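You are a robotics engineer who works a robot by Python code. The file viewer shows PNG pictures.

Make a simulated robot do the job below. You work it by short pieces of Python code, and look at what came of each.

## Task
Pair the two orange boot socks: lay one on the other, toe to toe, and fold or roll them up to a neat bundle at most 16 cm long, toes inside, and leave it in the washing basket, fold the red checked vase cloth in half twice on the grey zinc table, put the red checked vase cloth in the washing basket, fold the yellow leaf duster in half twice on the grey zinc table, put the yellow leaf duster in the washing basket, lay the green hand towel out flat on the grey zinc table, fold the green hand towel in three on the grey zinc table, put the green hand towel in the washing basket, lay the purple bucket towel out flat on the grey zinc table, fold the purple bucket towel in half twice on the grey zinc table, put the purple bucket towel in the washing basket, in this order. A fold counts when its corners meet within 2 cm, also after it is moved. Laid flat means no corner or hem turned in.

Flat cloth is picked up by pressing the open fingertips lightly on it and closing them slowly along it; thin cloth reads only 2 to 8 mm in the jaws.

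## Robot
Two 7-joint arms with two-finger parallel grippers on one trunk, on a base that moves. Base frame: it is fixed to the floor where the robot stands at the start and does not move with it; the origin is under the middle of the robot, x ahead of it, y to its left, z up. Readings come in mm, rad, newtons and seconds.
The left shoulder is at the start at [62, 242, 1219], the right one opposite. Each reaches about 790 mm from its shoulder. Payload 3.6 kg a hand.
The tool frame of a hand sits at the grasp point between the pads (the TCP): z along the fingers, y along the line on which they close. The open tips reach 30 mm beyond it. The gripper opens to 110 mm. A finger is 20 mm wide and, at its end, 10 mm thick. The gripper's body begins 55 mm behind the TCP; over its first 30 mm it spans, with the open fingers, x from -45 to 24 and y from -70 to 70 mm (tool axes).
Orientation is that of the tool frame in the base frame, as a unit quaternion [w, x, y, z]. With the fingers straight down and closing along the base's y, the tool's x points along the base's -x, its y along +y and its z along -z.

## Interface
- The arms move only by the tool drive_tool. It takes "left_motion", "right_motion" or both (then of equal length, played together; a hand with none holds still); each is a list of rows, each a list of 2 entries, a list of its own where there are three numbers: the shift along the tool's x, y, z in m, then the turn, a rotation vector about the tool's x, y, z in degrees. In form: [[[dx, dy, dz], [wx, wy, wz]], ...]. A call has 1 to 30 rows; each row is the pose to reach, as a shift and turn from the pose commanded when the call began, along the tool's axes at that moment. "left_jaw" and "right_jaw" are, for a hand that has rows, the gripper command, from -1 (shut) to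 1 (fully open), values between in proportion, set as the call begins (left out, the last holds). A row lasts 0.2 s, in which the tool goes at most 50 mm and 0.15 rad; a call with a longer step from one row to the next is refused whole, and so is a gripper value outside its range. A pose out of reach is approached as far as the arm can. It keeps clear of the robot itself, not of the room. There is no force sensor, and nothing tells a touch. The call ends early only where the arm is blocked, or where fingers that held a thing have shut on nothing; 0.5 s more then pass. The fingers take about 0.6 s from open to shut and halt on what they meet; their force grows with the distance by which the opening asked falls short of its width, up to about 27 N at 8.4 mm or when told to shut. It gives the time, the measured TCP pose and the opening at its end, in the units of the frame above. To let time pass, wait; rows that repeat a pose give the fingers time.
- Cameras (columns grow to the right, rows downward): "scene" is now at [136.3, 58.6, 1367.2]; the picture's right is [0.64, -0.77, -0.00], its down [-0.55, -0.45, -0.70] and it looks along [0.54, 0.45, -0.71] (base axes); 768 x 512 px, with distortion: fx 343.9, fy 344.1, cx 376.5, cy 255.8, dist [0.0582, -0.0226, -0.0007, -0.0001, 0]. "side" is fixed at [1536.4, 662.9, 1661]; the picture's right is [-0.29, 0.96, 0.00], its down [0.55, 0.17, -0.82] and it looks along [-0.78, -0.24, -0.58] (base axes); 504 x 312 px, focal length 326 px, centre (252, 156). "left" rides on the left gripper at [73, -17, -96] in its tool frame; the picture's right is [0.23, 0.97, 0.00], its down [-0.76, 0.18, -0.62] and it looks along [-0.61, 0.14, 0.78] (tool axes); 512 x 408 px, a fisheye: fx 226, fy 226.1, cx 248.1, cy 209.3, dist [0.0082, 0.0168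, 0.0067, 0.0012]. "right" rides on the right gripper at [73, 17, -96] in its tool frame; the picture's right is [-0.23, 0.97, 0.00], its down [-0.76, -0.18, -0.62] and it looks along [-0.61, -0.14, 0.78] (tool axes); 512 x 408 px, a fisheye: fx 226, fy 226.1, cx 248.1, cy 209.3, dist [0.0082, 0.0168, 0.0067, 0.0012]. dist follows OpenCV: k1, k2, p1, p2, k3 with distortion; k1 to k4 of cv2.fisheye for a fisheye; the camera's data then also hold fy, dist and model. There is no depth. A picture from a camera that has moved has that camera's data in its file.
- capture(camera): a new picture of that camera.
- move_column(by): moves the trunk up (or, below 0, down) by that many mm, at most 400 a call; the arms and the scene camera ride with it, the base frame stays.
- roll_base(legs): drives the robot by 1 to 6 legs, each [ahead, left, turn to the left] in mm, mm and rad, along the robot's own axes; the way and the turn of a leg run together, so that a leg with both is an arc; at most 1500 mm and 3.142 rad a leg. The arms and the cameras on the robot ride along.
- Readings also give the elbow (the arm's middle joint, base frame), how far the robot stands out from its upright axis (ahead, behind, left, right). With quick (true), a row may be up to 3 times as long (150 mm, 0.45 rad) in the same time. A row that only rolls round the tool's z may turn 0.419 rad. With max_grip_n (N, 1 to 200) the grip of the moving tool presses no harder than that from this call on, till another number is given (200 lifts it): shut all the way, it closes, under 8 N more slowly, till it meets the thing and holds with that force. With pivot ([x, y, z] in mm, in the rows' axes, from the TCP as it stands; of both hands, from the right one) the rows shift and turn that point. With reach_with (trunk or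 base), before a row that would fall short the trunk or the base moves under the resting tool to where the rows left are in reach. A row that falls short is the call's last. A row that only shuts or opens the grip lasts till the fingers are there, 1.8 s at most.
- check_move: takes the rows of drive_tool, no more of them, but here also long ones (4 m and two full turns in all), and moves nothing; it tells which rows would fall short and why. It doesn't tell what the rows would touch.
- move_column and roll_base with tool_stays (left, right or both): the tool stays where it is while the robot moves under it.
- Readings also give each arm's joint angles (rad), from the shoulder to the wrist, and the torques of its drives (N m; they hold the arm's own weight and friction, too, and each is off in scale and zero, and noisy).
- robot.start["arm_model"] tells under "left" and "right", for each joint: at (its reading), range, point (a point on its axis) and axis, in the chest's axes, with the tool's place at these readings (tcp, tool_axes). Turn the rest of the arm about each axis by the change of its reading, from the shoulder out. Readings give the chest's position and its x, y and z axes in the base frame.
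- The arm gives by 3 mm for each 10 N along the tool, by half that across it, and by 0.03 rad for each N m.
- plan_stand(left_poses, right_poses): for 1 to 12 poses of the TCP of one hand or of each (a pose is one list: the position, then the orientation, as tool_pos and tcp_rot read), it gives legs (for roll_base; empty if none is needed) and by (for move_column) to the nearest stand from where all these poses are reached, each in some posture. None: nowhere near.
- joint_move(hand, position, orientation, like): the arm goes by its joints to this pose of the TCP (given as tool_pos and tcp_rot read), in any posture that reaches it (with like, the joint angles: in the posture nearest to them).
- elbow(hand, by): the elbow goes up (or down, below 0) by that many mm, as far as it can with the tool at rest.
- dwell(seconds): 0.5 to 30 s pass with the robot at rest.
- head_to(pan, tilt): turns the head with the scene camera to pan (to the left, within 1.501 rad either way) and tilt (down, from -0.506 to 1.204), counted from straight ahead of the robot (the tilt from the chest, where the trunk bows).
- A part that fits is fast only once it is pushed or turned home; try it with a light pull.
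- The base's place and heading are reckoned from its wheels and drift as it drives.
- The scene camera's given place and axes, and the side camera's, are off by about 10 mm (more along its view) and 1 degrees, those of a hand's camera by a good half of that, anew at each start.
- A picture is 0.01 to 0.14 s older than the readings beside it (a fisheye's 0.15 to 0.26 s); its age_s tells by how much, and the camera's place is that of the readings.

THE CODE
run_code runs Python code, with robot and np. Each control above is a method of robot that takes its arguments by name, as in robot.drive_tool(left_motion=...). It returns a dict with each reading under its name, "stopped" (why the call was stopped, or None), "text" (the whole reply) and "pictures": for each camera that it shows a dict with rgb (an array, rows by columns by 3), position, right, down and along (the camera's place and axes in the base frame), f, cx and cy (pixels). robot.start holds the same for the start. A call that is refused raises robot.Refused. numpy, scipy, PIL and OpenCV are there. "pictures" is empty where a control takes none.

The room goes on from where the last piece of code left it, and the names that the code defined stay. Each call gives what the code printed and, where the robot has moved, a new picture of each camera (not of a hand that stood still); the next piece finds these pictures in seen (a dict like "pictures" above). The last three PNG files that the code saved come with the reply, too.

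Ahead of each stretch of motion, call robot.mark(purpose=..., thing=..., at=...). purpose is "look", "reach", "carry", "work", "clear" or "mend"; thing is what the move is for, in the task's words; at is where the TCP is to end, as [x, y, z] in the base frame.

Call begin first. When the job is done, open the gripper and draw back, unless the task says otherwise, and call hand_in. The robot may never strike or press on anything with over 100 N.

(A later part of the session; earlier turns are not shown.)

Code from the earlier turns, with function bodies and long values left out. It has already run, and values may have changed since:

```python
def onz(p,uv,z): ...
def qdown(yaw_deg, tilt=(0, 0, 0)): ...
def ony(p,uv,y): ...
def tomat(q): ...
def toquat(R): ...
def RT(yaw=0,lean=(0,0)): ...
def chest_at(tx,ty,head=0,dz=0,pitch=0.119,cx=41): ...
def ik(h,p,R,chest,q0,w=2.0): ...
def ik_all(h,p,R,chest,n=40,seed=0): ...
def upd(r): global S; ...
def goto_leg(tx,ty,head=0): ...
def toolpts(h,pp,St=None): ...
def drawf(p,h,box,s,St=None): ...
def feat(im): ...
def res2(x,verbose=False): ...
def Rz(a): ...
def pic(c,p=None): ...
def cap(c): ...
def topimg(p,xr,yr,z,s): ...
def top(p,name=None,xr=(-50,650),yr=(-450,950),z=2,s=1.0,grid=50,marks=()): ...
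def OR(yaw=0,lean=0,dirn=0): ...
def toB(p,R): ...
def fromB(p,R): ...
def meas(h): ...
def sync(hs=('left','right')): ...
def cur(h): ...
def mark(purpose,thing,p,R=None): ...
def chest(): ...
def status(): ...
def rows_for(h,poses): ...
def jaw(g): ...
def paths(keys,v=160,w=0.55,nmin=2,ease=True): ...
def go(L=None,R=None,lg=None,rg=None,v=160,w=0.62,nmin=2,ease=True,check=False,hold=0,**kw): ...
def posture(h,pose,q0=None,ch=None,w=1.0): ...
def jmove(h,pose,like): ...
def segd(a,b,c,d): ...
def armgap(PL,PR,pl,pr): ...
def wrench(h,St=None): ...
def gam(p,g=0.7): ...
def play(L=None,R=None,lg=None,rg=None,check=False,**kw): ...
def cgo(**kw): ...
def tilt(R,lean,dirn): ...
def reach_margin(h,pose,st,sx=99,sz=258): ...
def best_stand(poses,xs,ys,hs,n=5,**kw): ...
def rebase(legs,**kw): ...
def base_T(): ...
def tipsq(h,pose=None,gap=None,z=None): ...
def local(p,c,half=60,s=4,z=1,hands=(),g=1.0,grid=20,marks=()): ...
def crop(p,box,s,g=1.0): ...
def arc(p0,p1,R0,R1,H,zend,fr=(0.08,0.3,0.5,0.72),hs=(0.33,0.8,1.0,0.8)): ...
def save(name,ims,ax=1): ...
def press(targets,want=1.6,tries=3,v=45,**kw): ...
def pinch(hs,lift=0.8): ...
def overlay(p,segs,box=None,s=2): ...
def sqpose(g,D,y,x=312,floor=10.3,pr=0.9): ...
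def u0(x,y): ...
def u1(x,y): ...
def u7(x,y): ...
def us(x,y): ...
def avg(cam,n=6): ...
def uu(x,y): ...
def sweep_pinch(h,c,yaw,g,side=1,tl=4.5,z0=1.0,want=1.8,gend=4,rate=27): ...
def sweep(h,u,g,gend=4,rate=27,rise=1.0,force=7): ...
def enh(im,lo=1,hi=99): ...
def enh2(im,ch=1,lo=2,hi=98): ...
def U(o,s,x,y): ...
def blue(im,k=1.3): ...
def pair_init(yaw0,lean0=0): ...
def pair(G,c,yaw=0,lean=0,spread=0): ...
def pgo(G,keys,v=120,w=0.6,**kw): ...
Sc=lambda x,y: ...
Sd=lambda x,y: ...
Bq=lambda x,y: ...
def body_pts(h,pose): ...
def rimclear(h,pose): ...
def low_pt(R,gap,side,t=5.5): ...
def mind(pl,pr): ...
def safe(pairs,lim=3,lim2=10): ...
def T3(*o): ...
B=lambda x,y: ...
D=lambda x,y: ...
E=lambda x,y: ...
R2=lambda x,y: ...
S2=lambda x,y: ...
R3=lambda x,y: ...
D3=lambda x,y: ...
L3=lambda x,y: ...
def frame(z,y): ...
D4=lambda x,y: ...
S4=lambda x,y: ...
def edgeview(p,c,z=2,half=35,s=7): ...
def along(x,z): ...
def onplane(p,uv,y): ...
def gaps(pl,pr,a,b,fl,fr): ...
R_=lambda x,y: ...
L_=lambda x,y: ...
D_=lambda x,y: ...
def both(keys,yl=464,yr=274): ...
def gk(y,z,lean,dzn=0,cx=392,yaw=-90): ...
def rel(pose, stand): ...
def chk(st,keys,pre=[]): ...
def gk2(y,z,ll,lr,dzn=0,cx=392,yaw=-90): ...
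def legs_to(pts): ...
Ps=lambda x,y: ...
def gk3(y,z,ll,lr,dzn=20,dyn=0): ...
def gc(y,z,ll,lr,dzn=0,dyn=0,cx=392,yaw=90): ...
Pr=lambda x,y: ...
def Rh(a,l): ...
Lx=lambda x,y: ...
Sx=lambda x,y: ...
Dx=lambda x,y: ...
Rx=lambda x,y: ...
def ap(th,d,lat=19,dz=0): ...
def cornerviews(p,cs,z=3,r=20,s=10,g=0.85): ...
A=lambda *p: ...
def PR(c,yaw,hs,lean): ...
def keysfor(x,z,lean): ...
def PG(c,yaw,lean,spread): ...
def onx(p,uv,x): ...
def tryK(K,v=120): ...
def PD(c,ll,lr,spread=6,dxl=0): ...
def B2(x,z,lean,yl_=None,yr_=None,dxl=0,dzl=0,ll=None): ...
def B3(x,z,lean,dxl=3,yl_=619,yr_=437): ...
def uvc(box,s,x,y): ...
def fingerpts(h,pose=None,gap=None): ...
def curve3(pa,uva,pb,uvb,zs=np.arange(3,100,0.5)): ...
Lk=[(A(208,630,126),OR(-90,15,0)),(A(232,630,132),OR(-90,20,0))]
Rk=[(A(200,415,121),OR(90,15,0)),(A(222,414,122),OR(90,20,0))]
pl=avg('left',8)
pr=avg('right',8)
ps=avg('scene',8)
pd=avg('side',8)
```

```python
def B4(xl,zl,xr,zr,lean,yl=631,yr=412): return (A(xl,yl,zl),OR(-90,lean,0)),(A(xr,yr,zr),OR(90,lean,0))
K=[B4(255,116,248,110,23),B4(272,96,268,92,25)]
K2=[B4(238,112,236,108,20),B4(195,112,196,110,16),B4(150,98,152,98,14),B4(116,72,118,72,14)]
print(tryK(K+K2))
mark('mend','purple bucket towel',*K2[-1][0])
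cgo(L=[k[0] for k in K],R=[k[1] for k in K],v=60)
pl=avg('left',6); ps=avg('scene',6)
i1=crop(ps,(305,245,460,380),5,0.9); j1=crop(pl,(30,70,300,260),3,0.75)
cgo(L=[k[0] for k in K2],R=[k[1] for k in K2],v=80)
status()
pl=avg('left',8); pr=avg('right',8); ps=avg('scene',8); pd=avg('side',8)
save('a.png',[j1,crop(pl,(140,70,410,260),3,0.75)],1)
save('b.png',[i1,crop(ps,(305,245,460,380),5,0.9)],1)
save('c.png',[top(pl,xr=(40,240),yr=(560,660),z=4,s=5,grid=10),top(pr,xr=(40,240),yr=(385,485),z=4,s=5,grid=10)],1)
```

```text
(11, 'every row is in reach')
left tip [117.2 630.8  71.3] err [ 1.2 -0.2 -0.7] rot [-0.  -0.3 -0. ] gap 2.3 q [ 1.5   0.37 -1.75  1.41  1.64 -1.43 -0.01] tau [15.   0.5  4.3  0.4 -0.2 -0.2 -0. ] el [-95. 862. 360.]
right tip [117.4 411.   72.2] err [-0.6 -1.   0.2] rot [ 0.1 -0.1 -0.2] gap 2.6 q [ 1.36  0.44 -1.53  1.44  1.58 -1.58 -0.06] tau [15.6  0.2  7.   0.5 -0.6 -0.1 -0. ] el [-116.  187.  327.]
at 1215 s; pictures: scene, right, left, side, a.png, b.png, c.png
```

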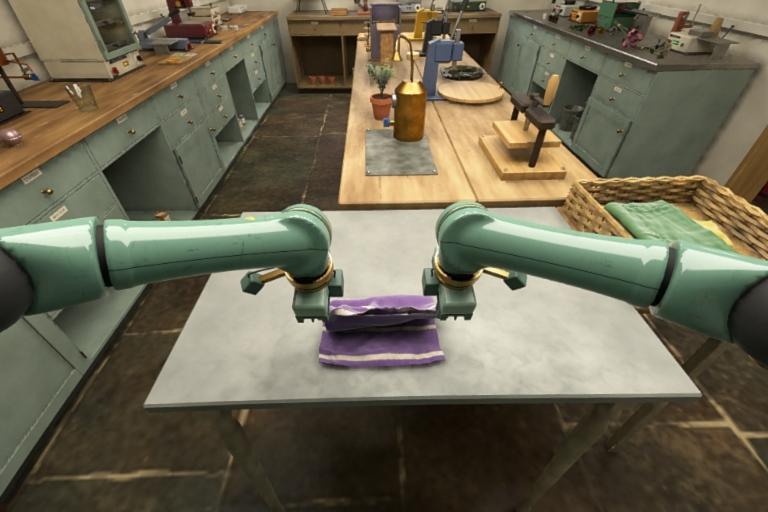

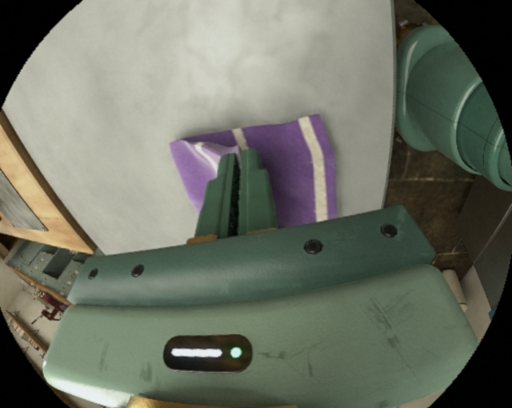

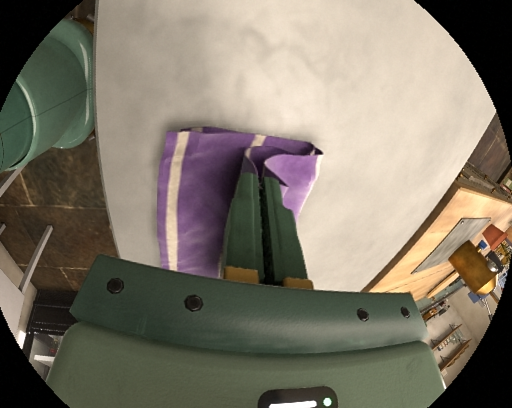

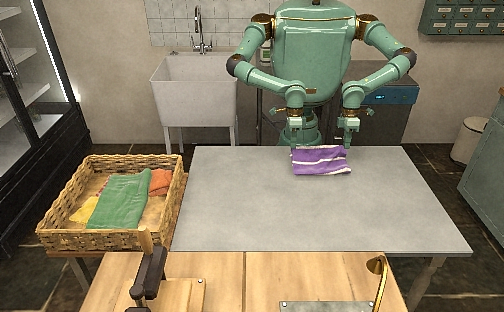

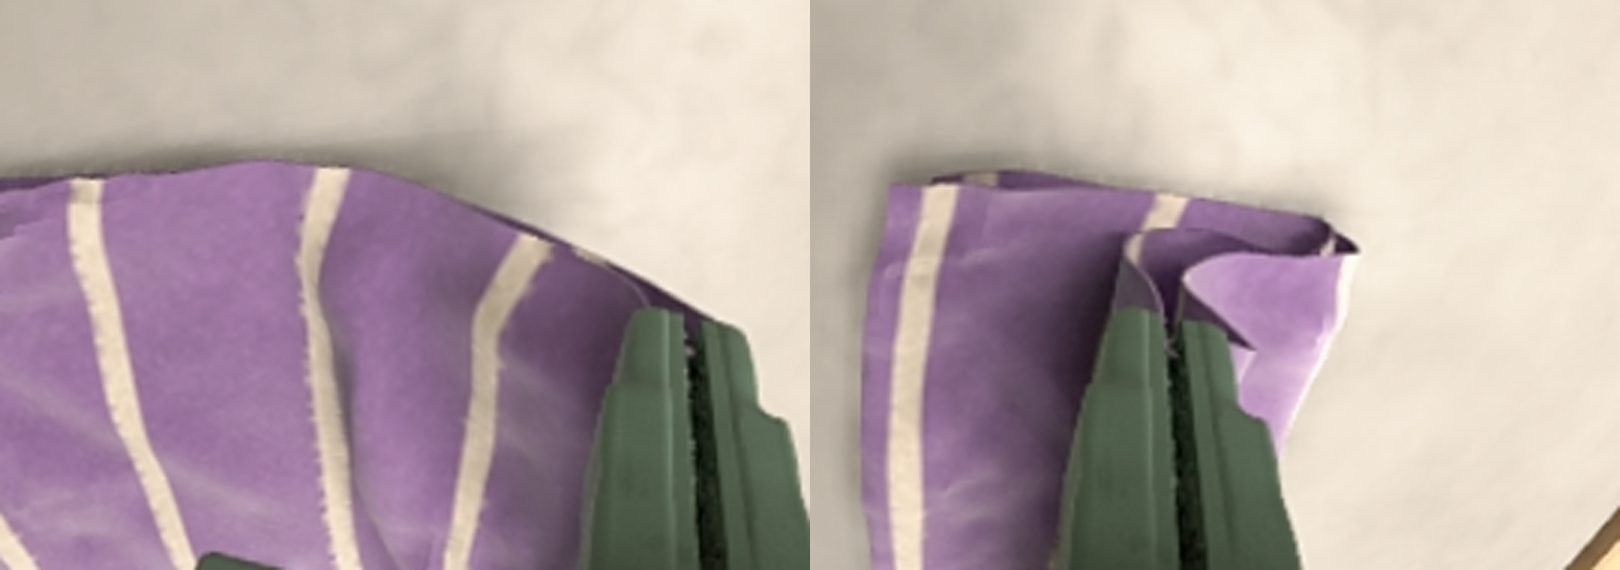

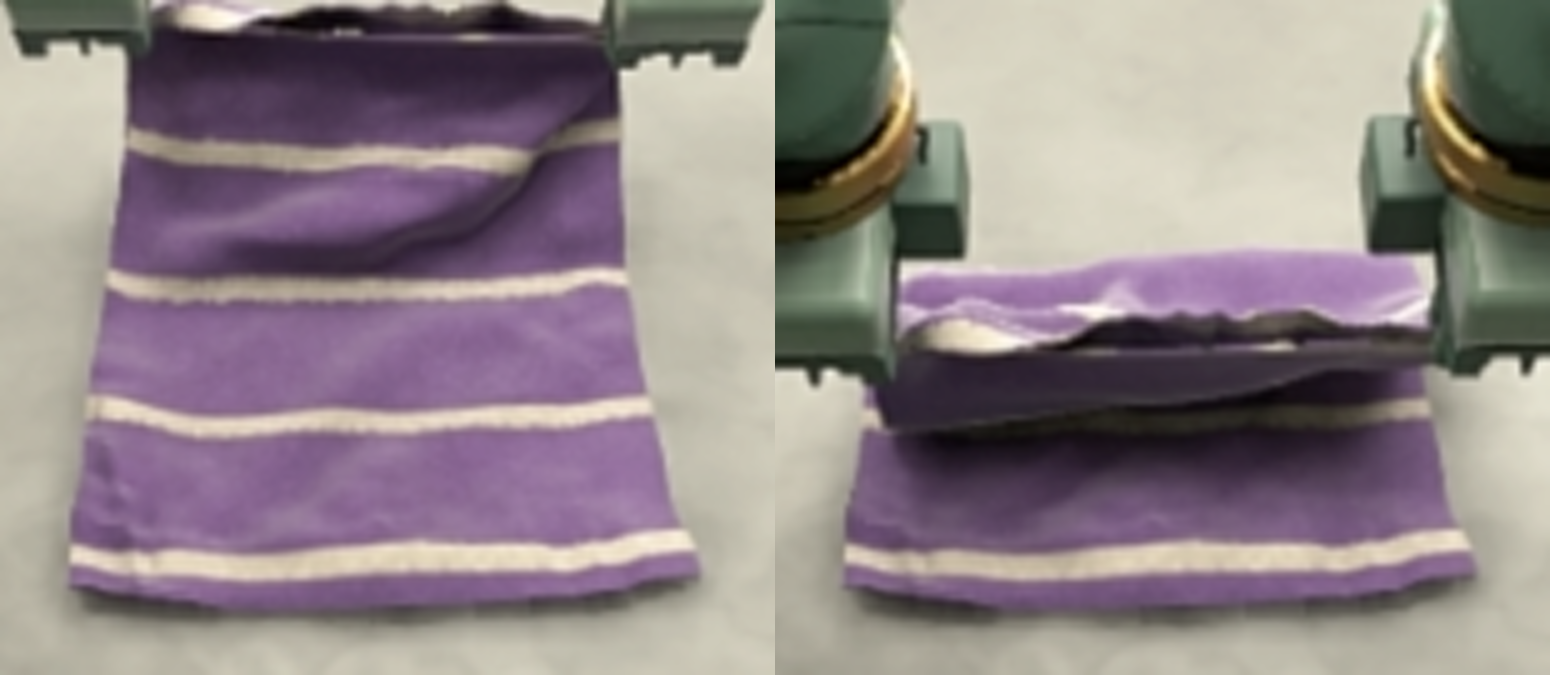

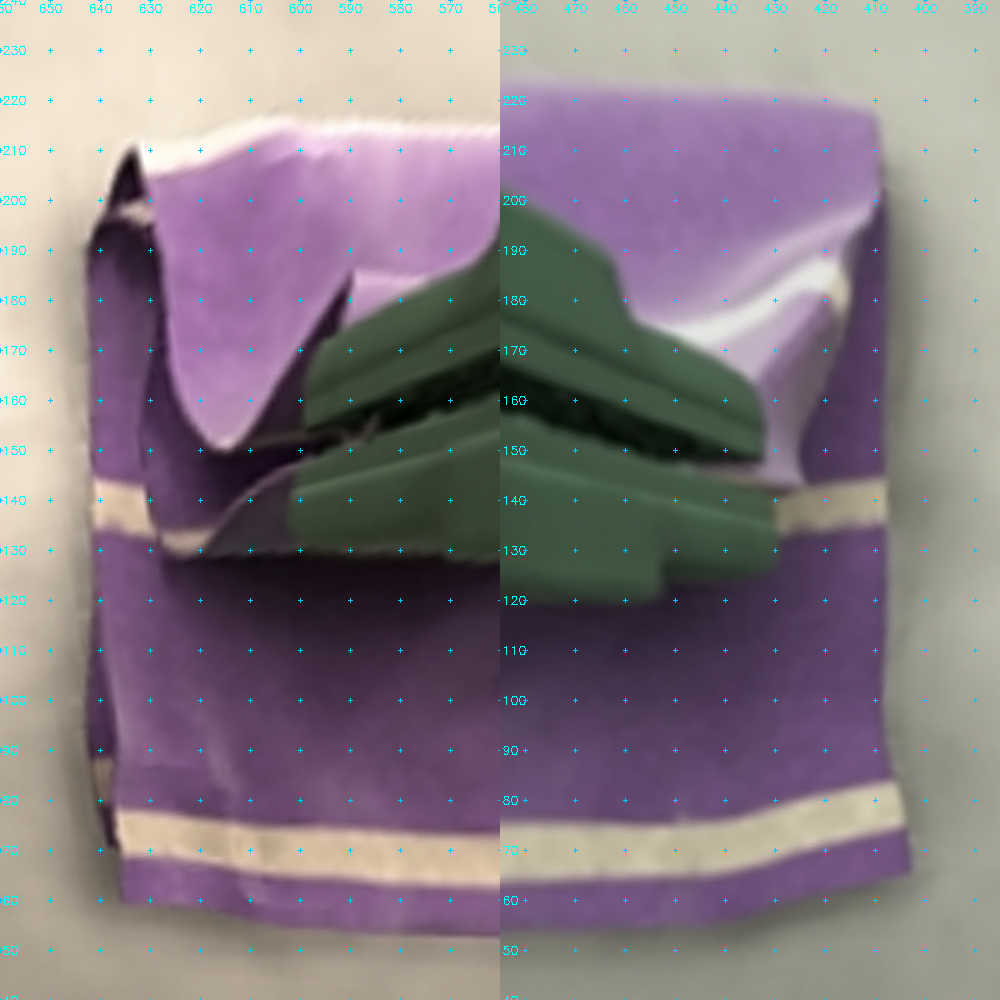

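```python
K=[B4(97,48,95,48,16,632,413),B4(86,28,83,28,18,632.5,413.5)]
cgo(L=[k[0] for k in K],R=[k[1] for k in K],v=55)
status()
pl=avg('left',8); pr=avg('right',8); ps=avg('scene',8); pd=avg('side',8)
save('a.png',[crop(pl,(180,120,390,250),7.5,0.75)],1)
save('b.png',[crop(ps,(305,285,460,380),9,0.9)],1)
save('c.png',[top(pl,xr=(40,240),yr=(560,660),z=7,s=5,grid=10),top(pr,xr=(40,240),yr=(385,485),z=7,s=5,grid=10)],1)
```

```text
left tip [ 87.1 632.4  27.6] err [ 1.1 -0.1 -0.4] rot [-0.1  0.1  0.1] gap 2.3 q [ 1.42  0.42 -1.8   1.55  1.42 -1.36  0.14] tau [14.3  1.2  4.4  2.  -0.3 -0.1  0.1] el [-104.  876.  335.]
right tip [ 83.  413.2  27.9] err [ 0.  -0.3 -0.1] rot [ 0.2 -0.1 -0.1] gap 2.6 q [ 1.26  0.5  -1.58  1.6   1.35 -1.5   0.06] tau [14.4  1.1  7.2  1.6 -0.5 -0.1 -0. ] el [-132.  171.  300.]
at 1217 s; pictures: scene, right, left, side, a.png, b.png, c.png
```

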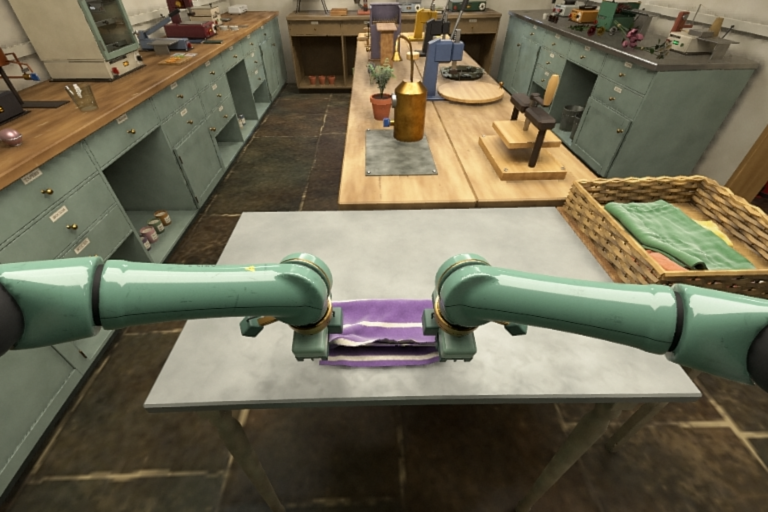

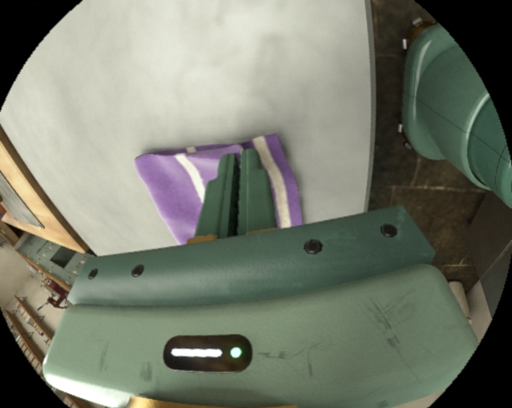

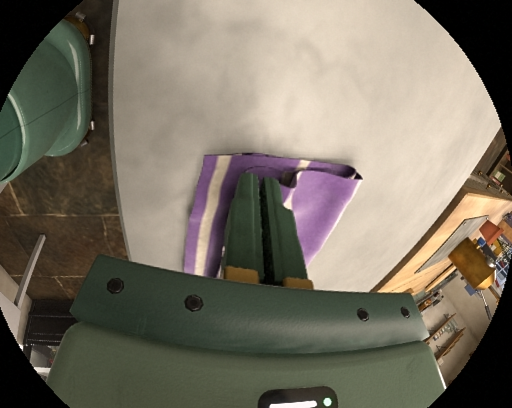

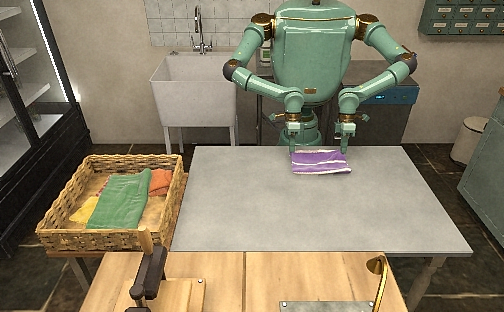

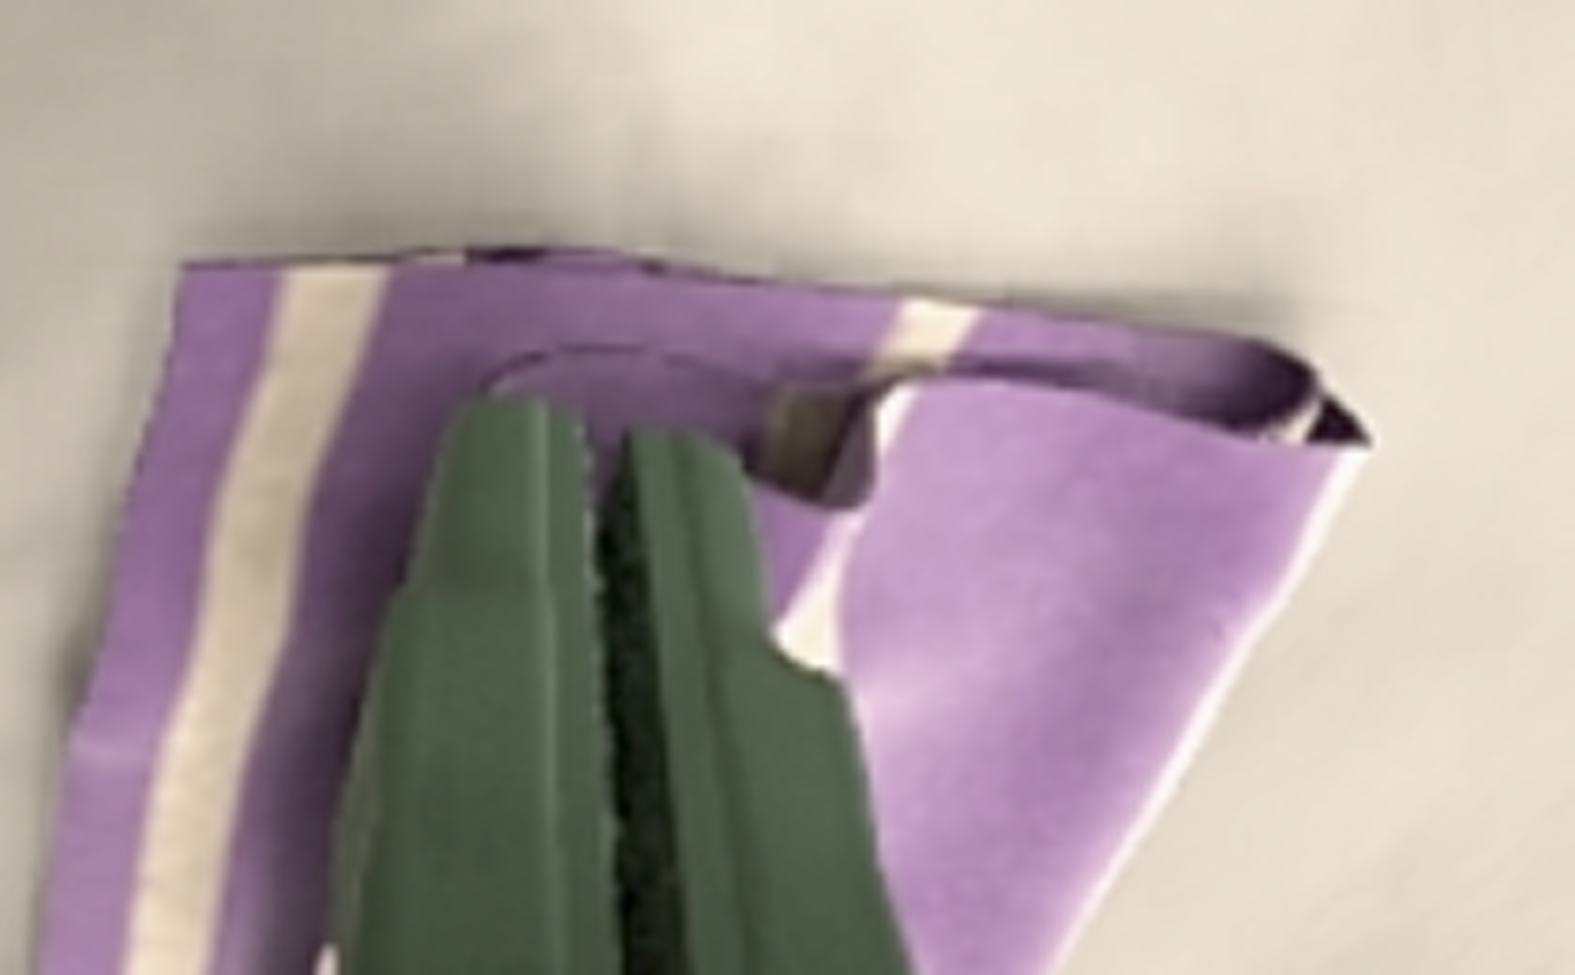

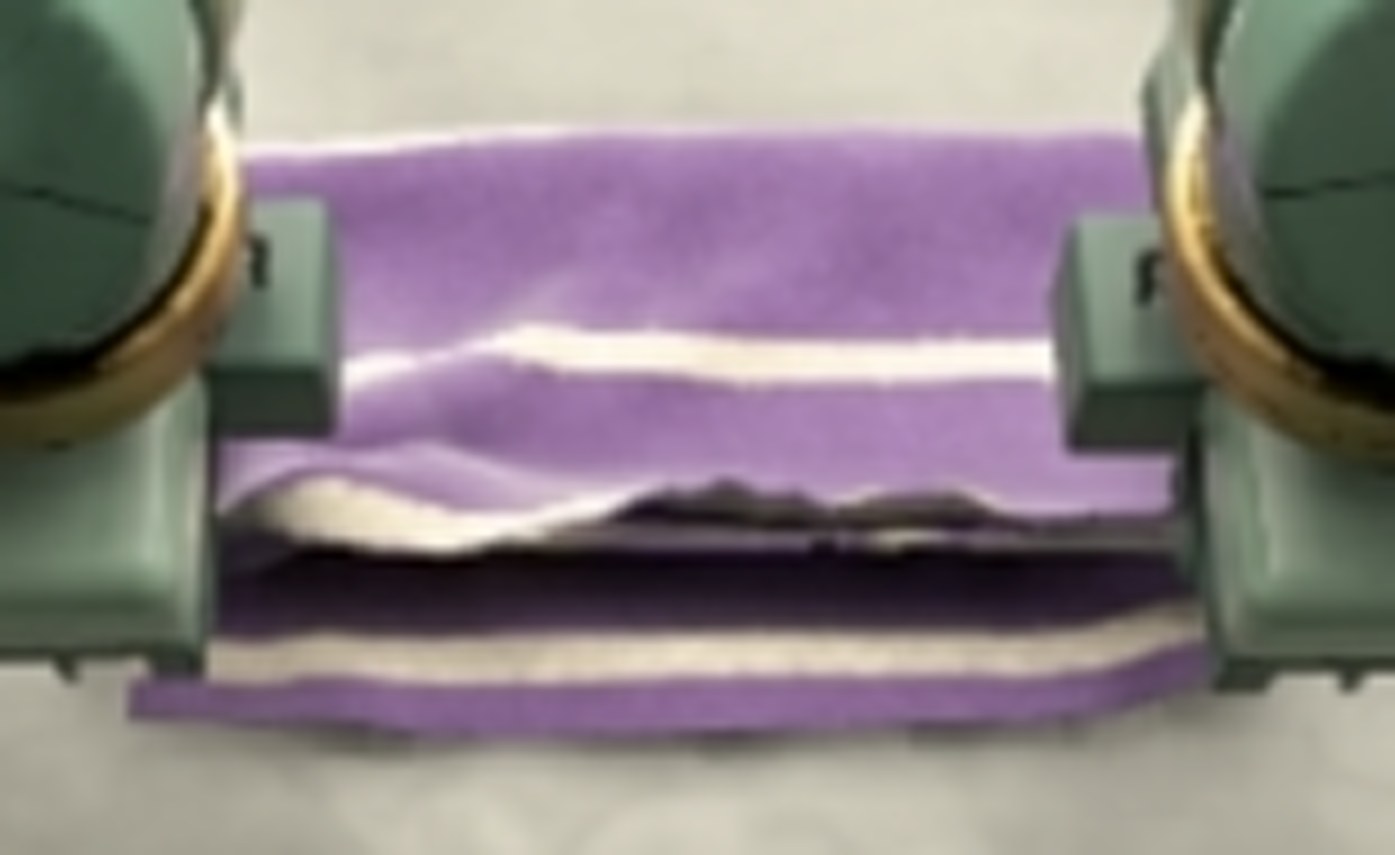

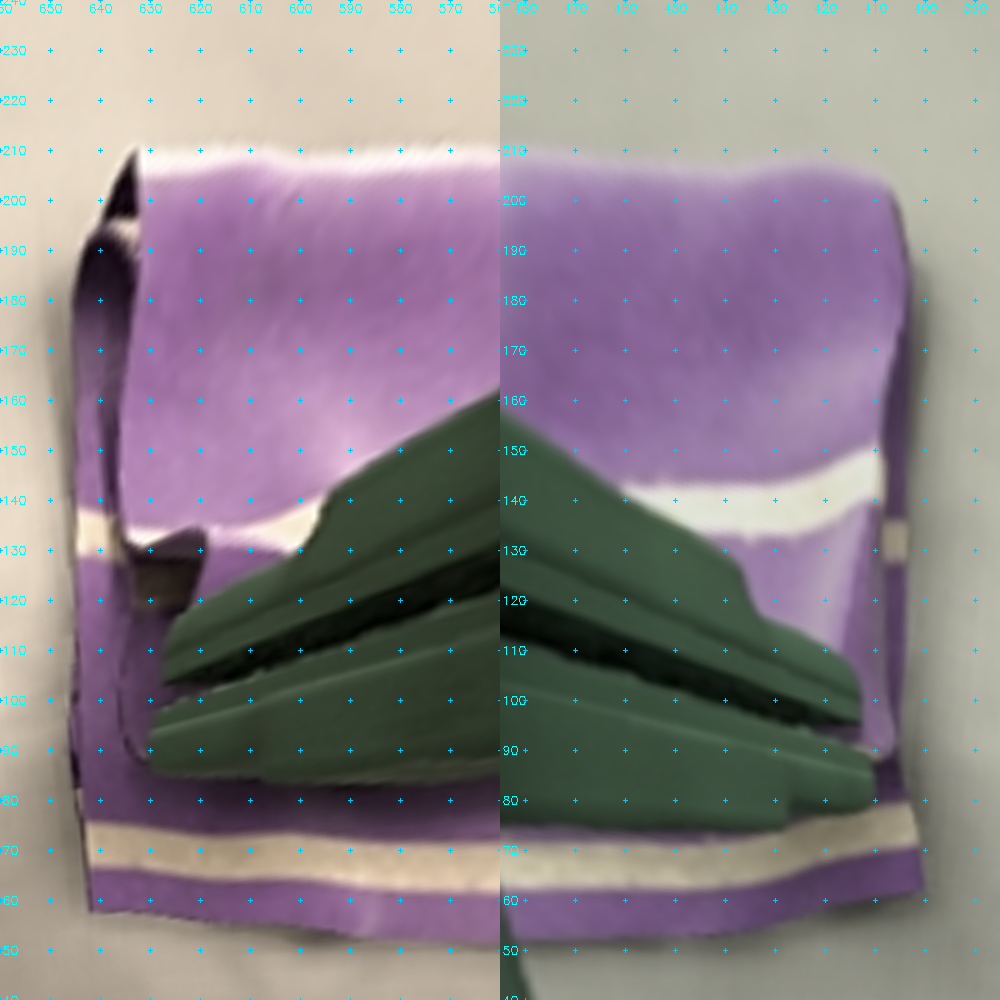

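```python
K=[B4(76,21,77,21,17,633,413),B4(70.5,14.5,74.5,14.5,16,633.5,412.5)]
cgo(L=[k[0] for k in K],R=[k[1] for k in K],v=35)
pl=avg('left',6); j1=crop(pl,(180,130,400,260),5,0.75)
K=[B4(69,16.5,73,16.5,16,633.5,412.5),B4(64,26,68,26,15,633.5,412.5),B4(62,44,66,44,12,631,415)]
mark('clear','purple bucket towel',*K[-1][0])
cgo(L=[k[0] for k in K],R=[k[1] for k in K],v=[6,35,60],lg=22,rg=22,max_grip_n=22)
status()
pl=avg('left',8); pr=avg('right',8); ps=avg('scene',8); pd=avg('side',8)
save('a.png',[j1,crop(pl,(180,110,400,240),5,0.75)],0)
save('b.png',[crop(ps,(305,285,460,380),9,0.9)],1)
save('c.png',[top(pl,xr=(40,240),yr=(560,660),z=7,s=5,grid=10),top(pr,xr=(40,240),yr=(385,485),z=7,s=5,grid=10)],1)
```

```text
left tip [ 62.8 631.5  44.1] err [0.8 0.5 0.1] rot [ 0.   0.2 -0. ] gap 22.4 q [ 1.46  0.43 -1.79  1.6   1.59 -1.44  0.13] tau [14.  -0.   4.2  1.5 -0.2  0.1  0. ] el [-103.  880.  348.]
right tip [ 65.5 414.5  44.2] err [-0.5 -0.5  0.2] rot [ 0.1  0.1 -0. ] gap 22.6 q [ 1.31  0.5  -1.57  1.61  1.54 -1.59  0.06] tau [14.2  0.5  7.2  1.4 -0.4 -0.   0. ] el [-128.  170.  312.]
at 1220 s; pictures: scene, right, left, side, a.png, b.png, c.png
```

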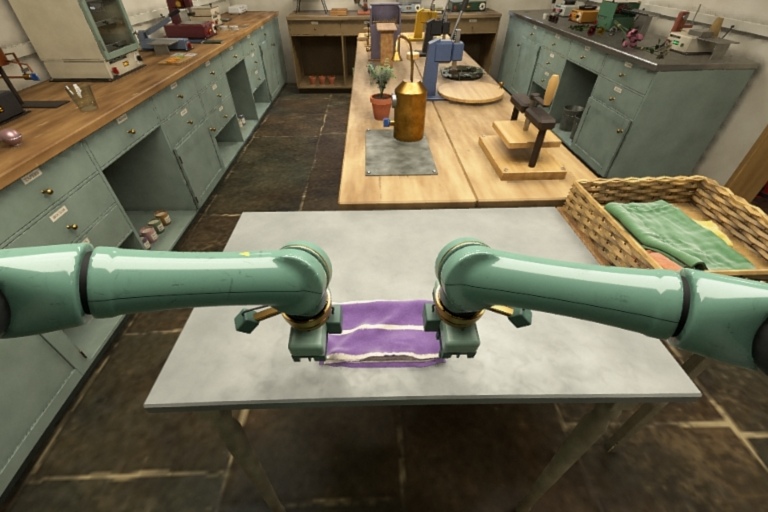

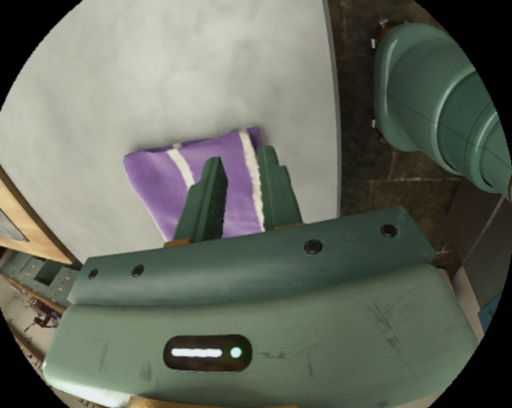

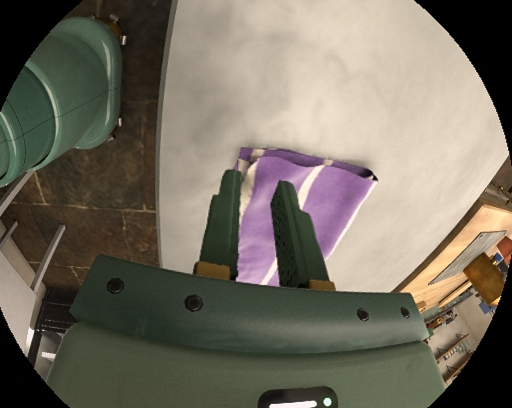

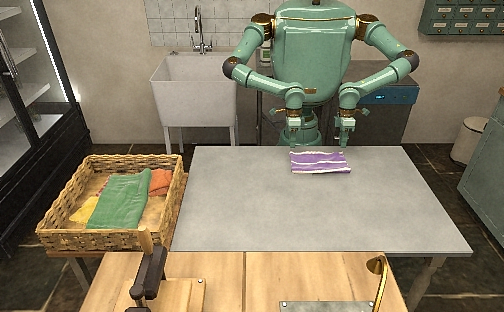

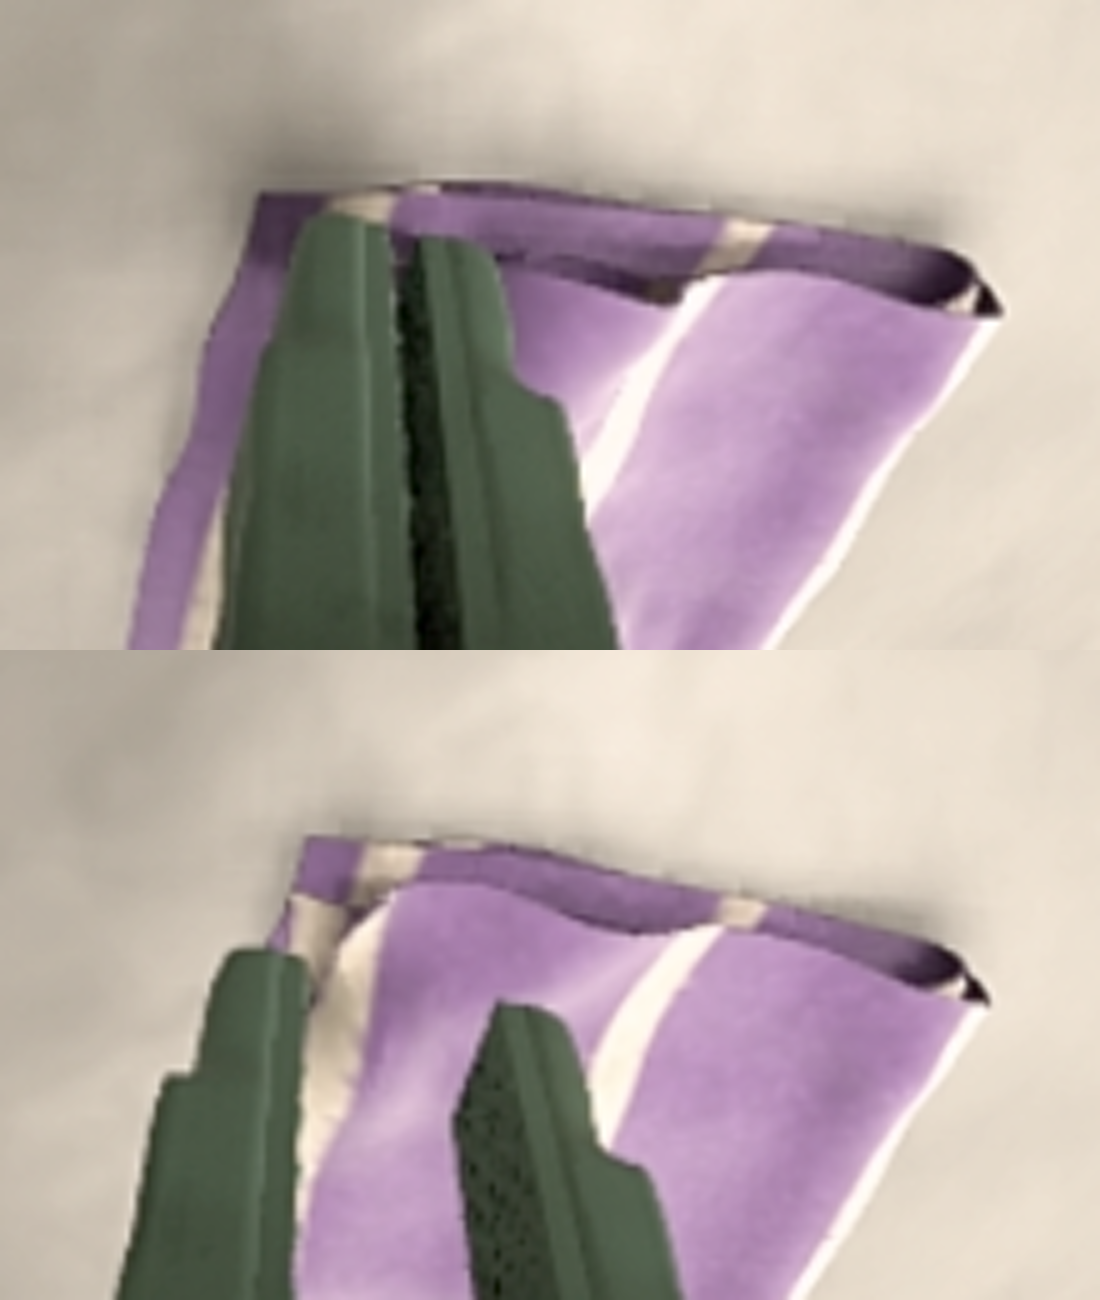

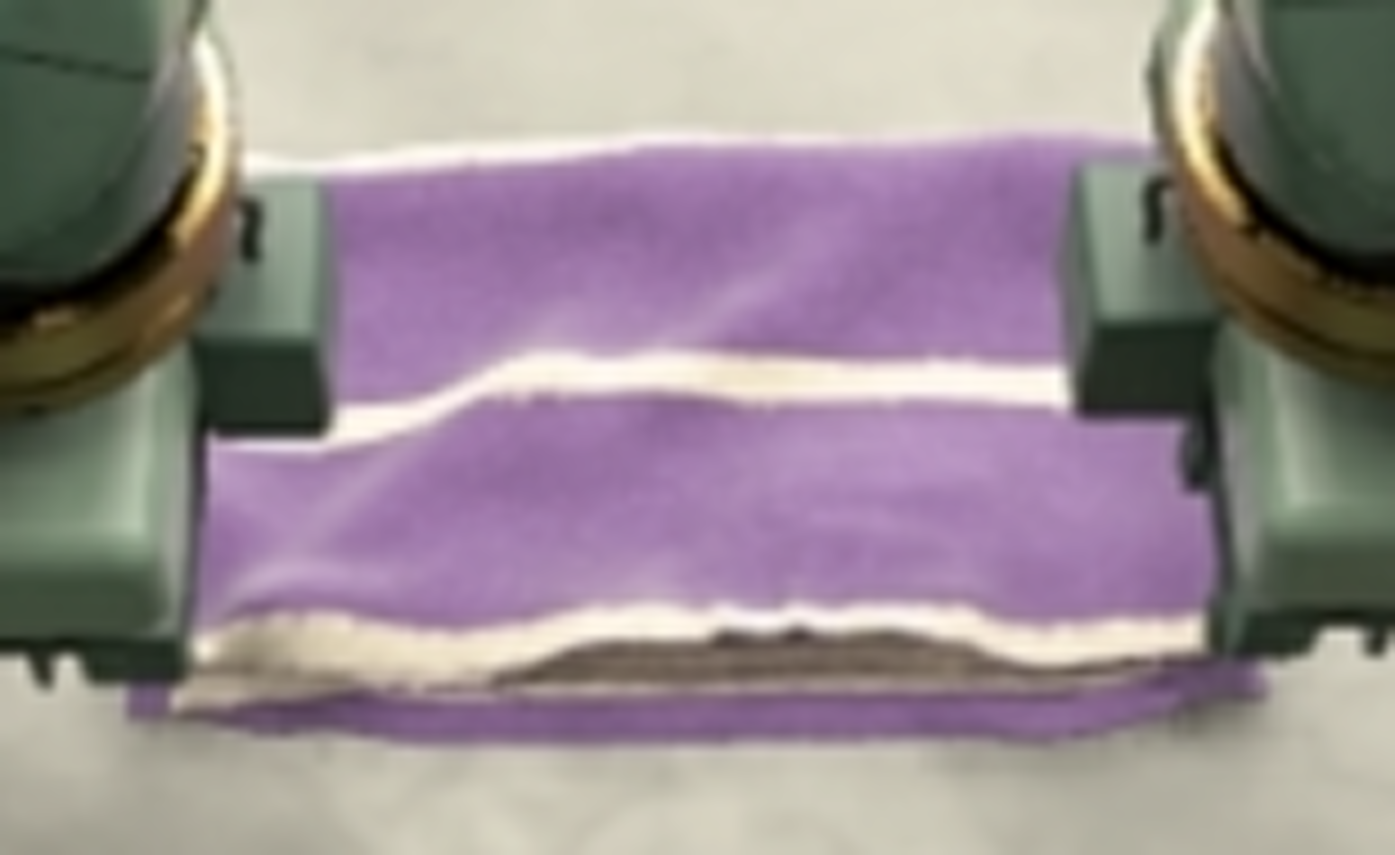

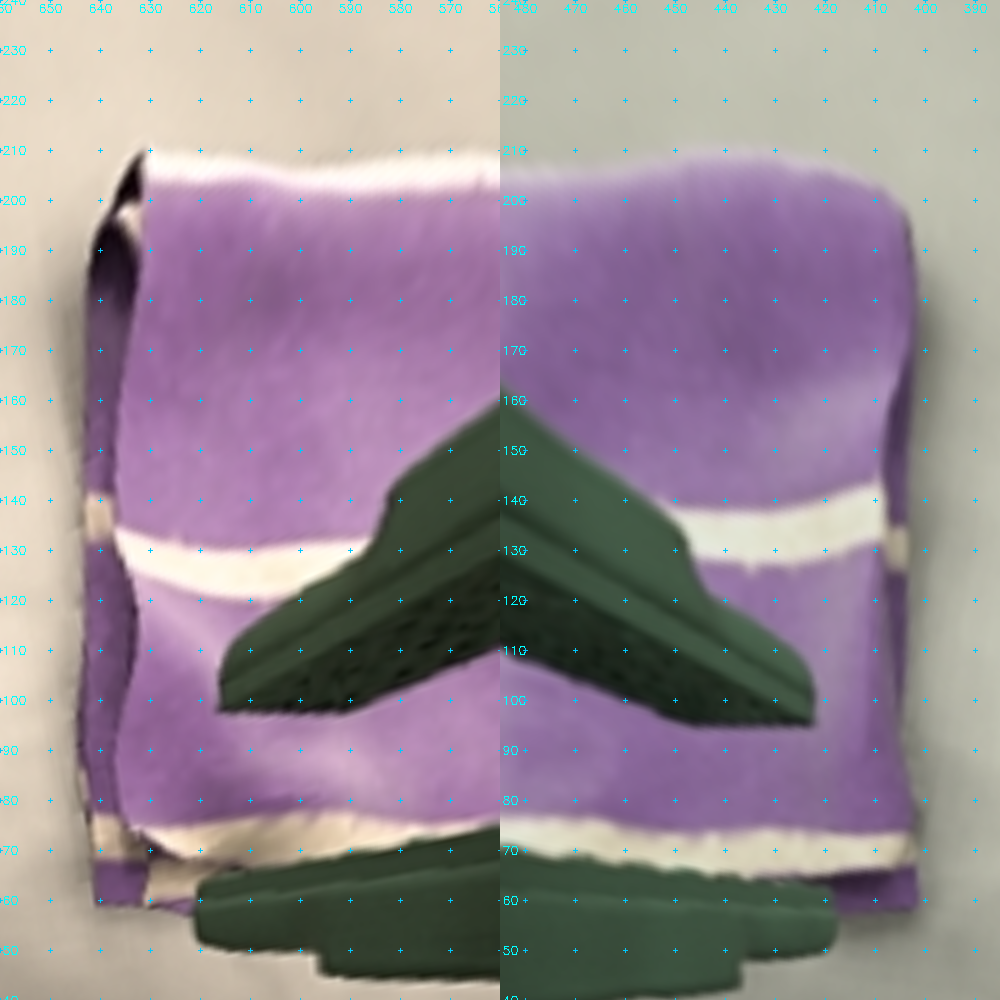

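```python
pl=avg('left',12); pd=avg('side',16); ps=avg('scene',12)
save('a.png',[crop(pl,(228,138,288,198),14,0.8),crop(ps,(312,342,342,372),28,0.8)],1)
save('b.png',[crop(pd,(325,138,360,178),22,1.2)],1)
print(pl['position'])
```

```text
[ 18.71567092 704.89031593 155.67166045]
at 1220 s; pictures: a.png, b.png
```

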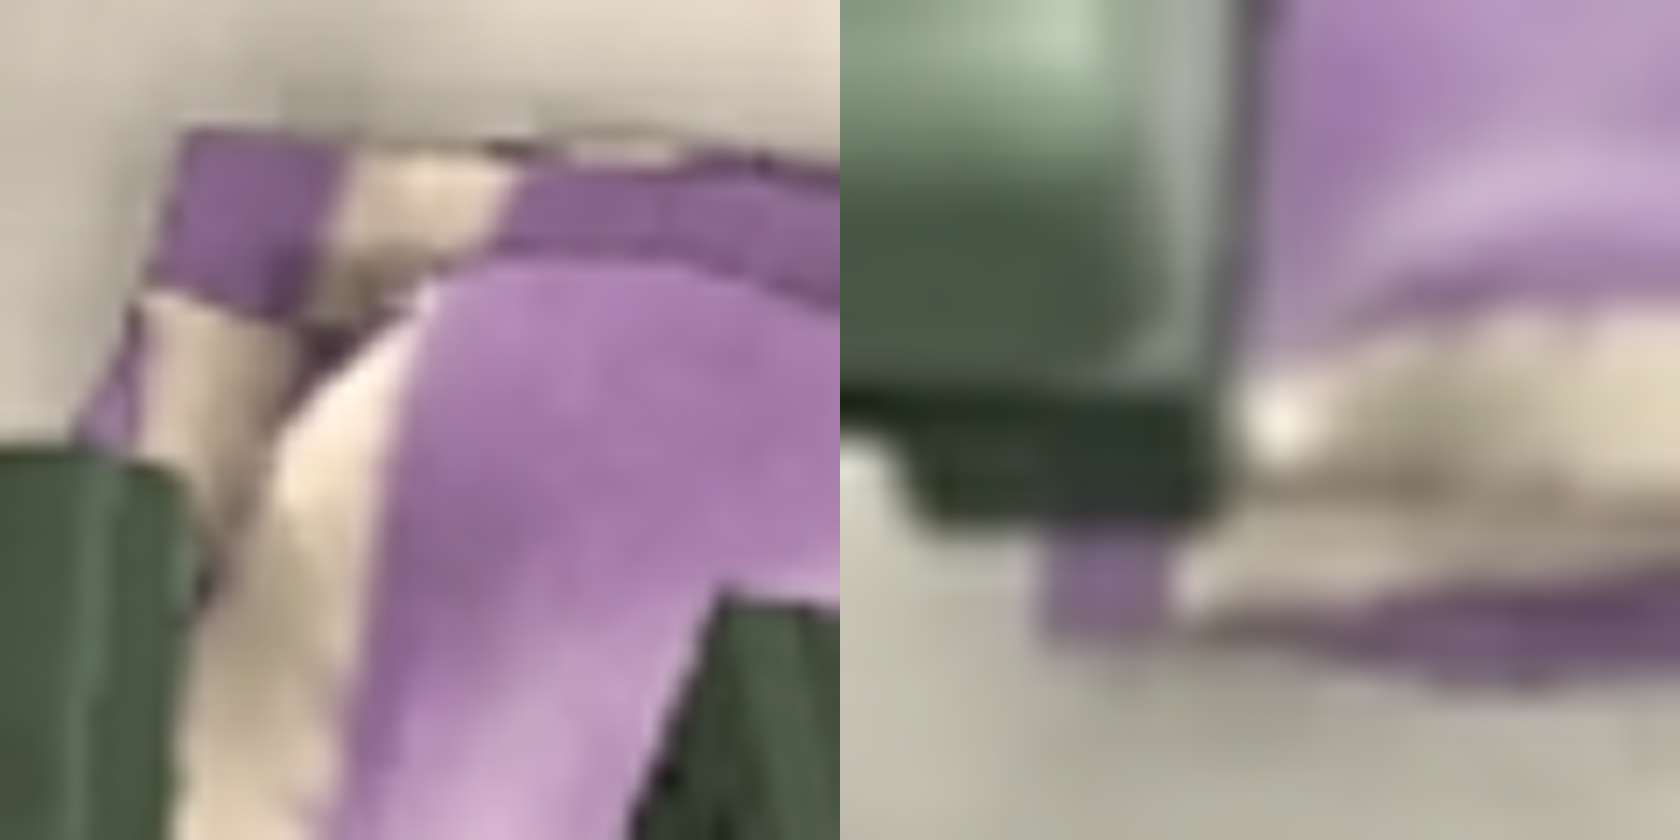

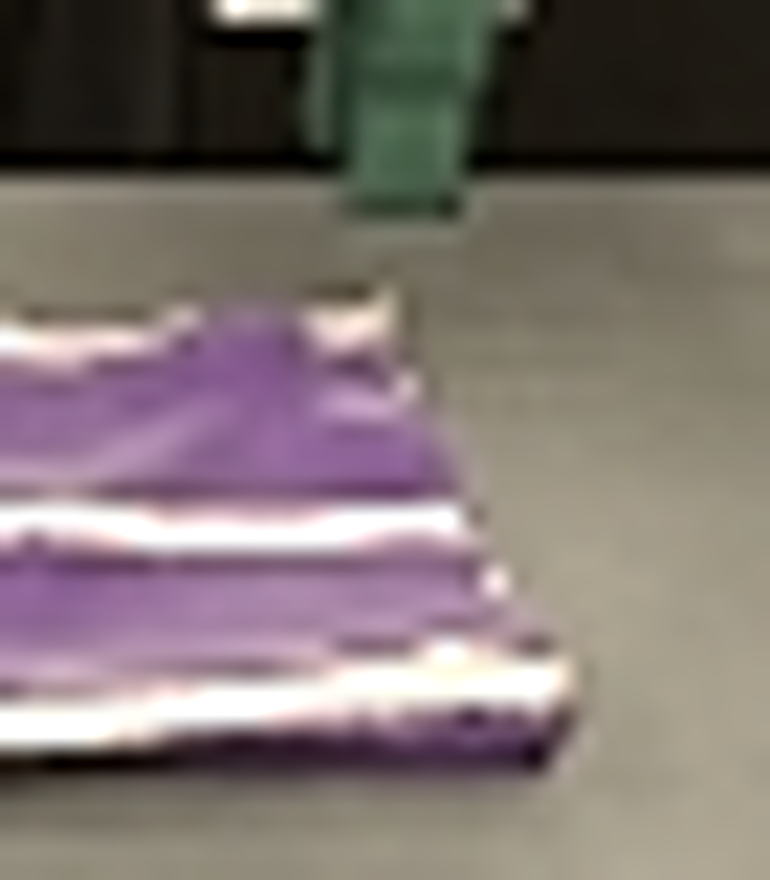

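```python
bl=(228,138); bs=(312,342)
P={'B+':((190,128),(200,650)),'B-':((140,292),(340,620)),'T-':((280,435),(410,455))}
for k,(a,c) in P.items():
    print(k,T3((pl,uvc(bl,14,*a)),(ps,uvc(bs,28,*c))),[onz(pl,[uvc(bl,14,*a)],z)[0].round(1).tolist() for z in (5,10,15,20)])
print('T+ stripe',[onz(pl,[uvc(bl,14,*q)],3)[0].round(1).tolist() for q in [(520,143),(680,150)]])
print('T- side',T3((pl,uvc(bl,14,280,435)),(pd,uvc((325,138),22,385,300))))
```

```text
B+ (array([ 61.3, 636.7,  -5.2]), array([1.3, 1.3])) [[59.7, 640.2, 5.0], [58.4, 642.4, 10.0], [57.0, 644.5, 15.0], [55.6, 646.7, 20.0]]
B- (array([ 60.3, 627.4,  -1.5]), array([0.7, 0.7])) [[59.2, 630.2, 5.0], [57.9, 632.7, 10.0], [56.5, 635.2, 15.0], [55.2, 637.6, 20.0]]
T- (array([ 68.2, 623. ,   5.2]), array([0.9, 0.9])) [[69.1, 622.3, 5.0], [67.4, 625.1, 10.0], [65.7, 627.8, 15.0], [64.1, 630.5, 20.0]]
T+ stripe [[78.6, 641.3, 3.0], [87.9, 642.4, 3.0]]
T- side (array([ 66.9, 631. ,  15. ]), array([3.2, 3.2]))
at 1220 s; pictures: none, as the robot has not moved
```

```python
R0=OR(-90,0,0)
Lk=[(A(69,624,26),OR(-90,3,0)),(A(70,623.5,9.2),R0)]
mark('mend','purple bucket towel',*Lk[-1])
cgo(L=Lk,lg=26,v=[70,40])
status()
pl=avg('left',8)
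save('a.png',[crop(pl,(205,140,325,230),11,0.75)],1)
```

```text
left tip [ 71.1 624.3   8.7] err [ 1.1  0.8 -0.5] rot [ 0.1 -0.1 -0.2] gap 26.5 q [ 1.39  0.3  -1.75  1.25  1.83 -1.49 -0.12] tau [15.6  0.4  4.1  1.8 -0.1  0.1  0.2] el [-97. 840. 324.]
right tip [ 65.5 414.3  44. ] err [-0.5 -0.7  0. ] rot [ 0.1  0.1 -0. ] gap 22.6 q [ 1.31  0.5  -1.57  1.61  1.53 -1.59  0.06] tau [14.   0.3  7.4  1.2 -0.3  0.  -0. ] el [-128.  170.  312.]
at 1222 s; pictures: scene, left, side, a.png
```

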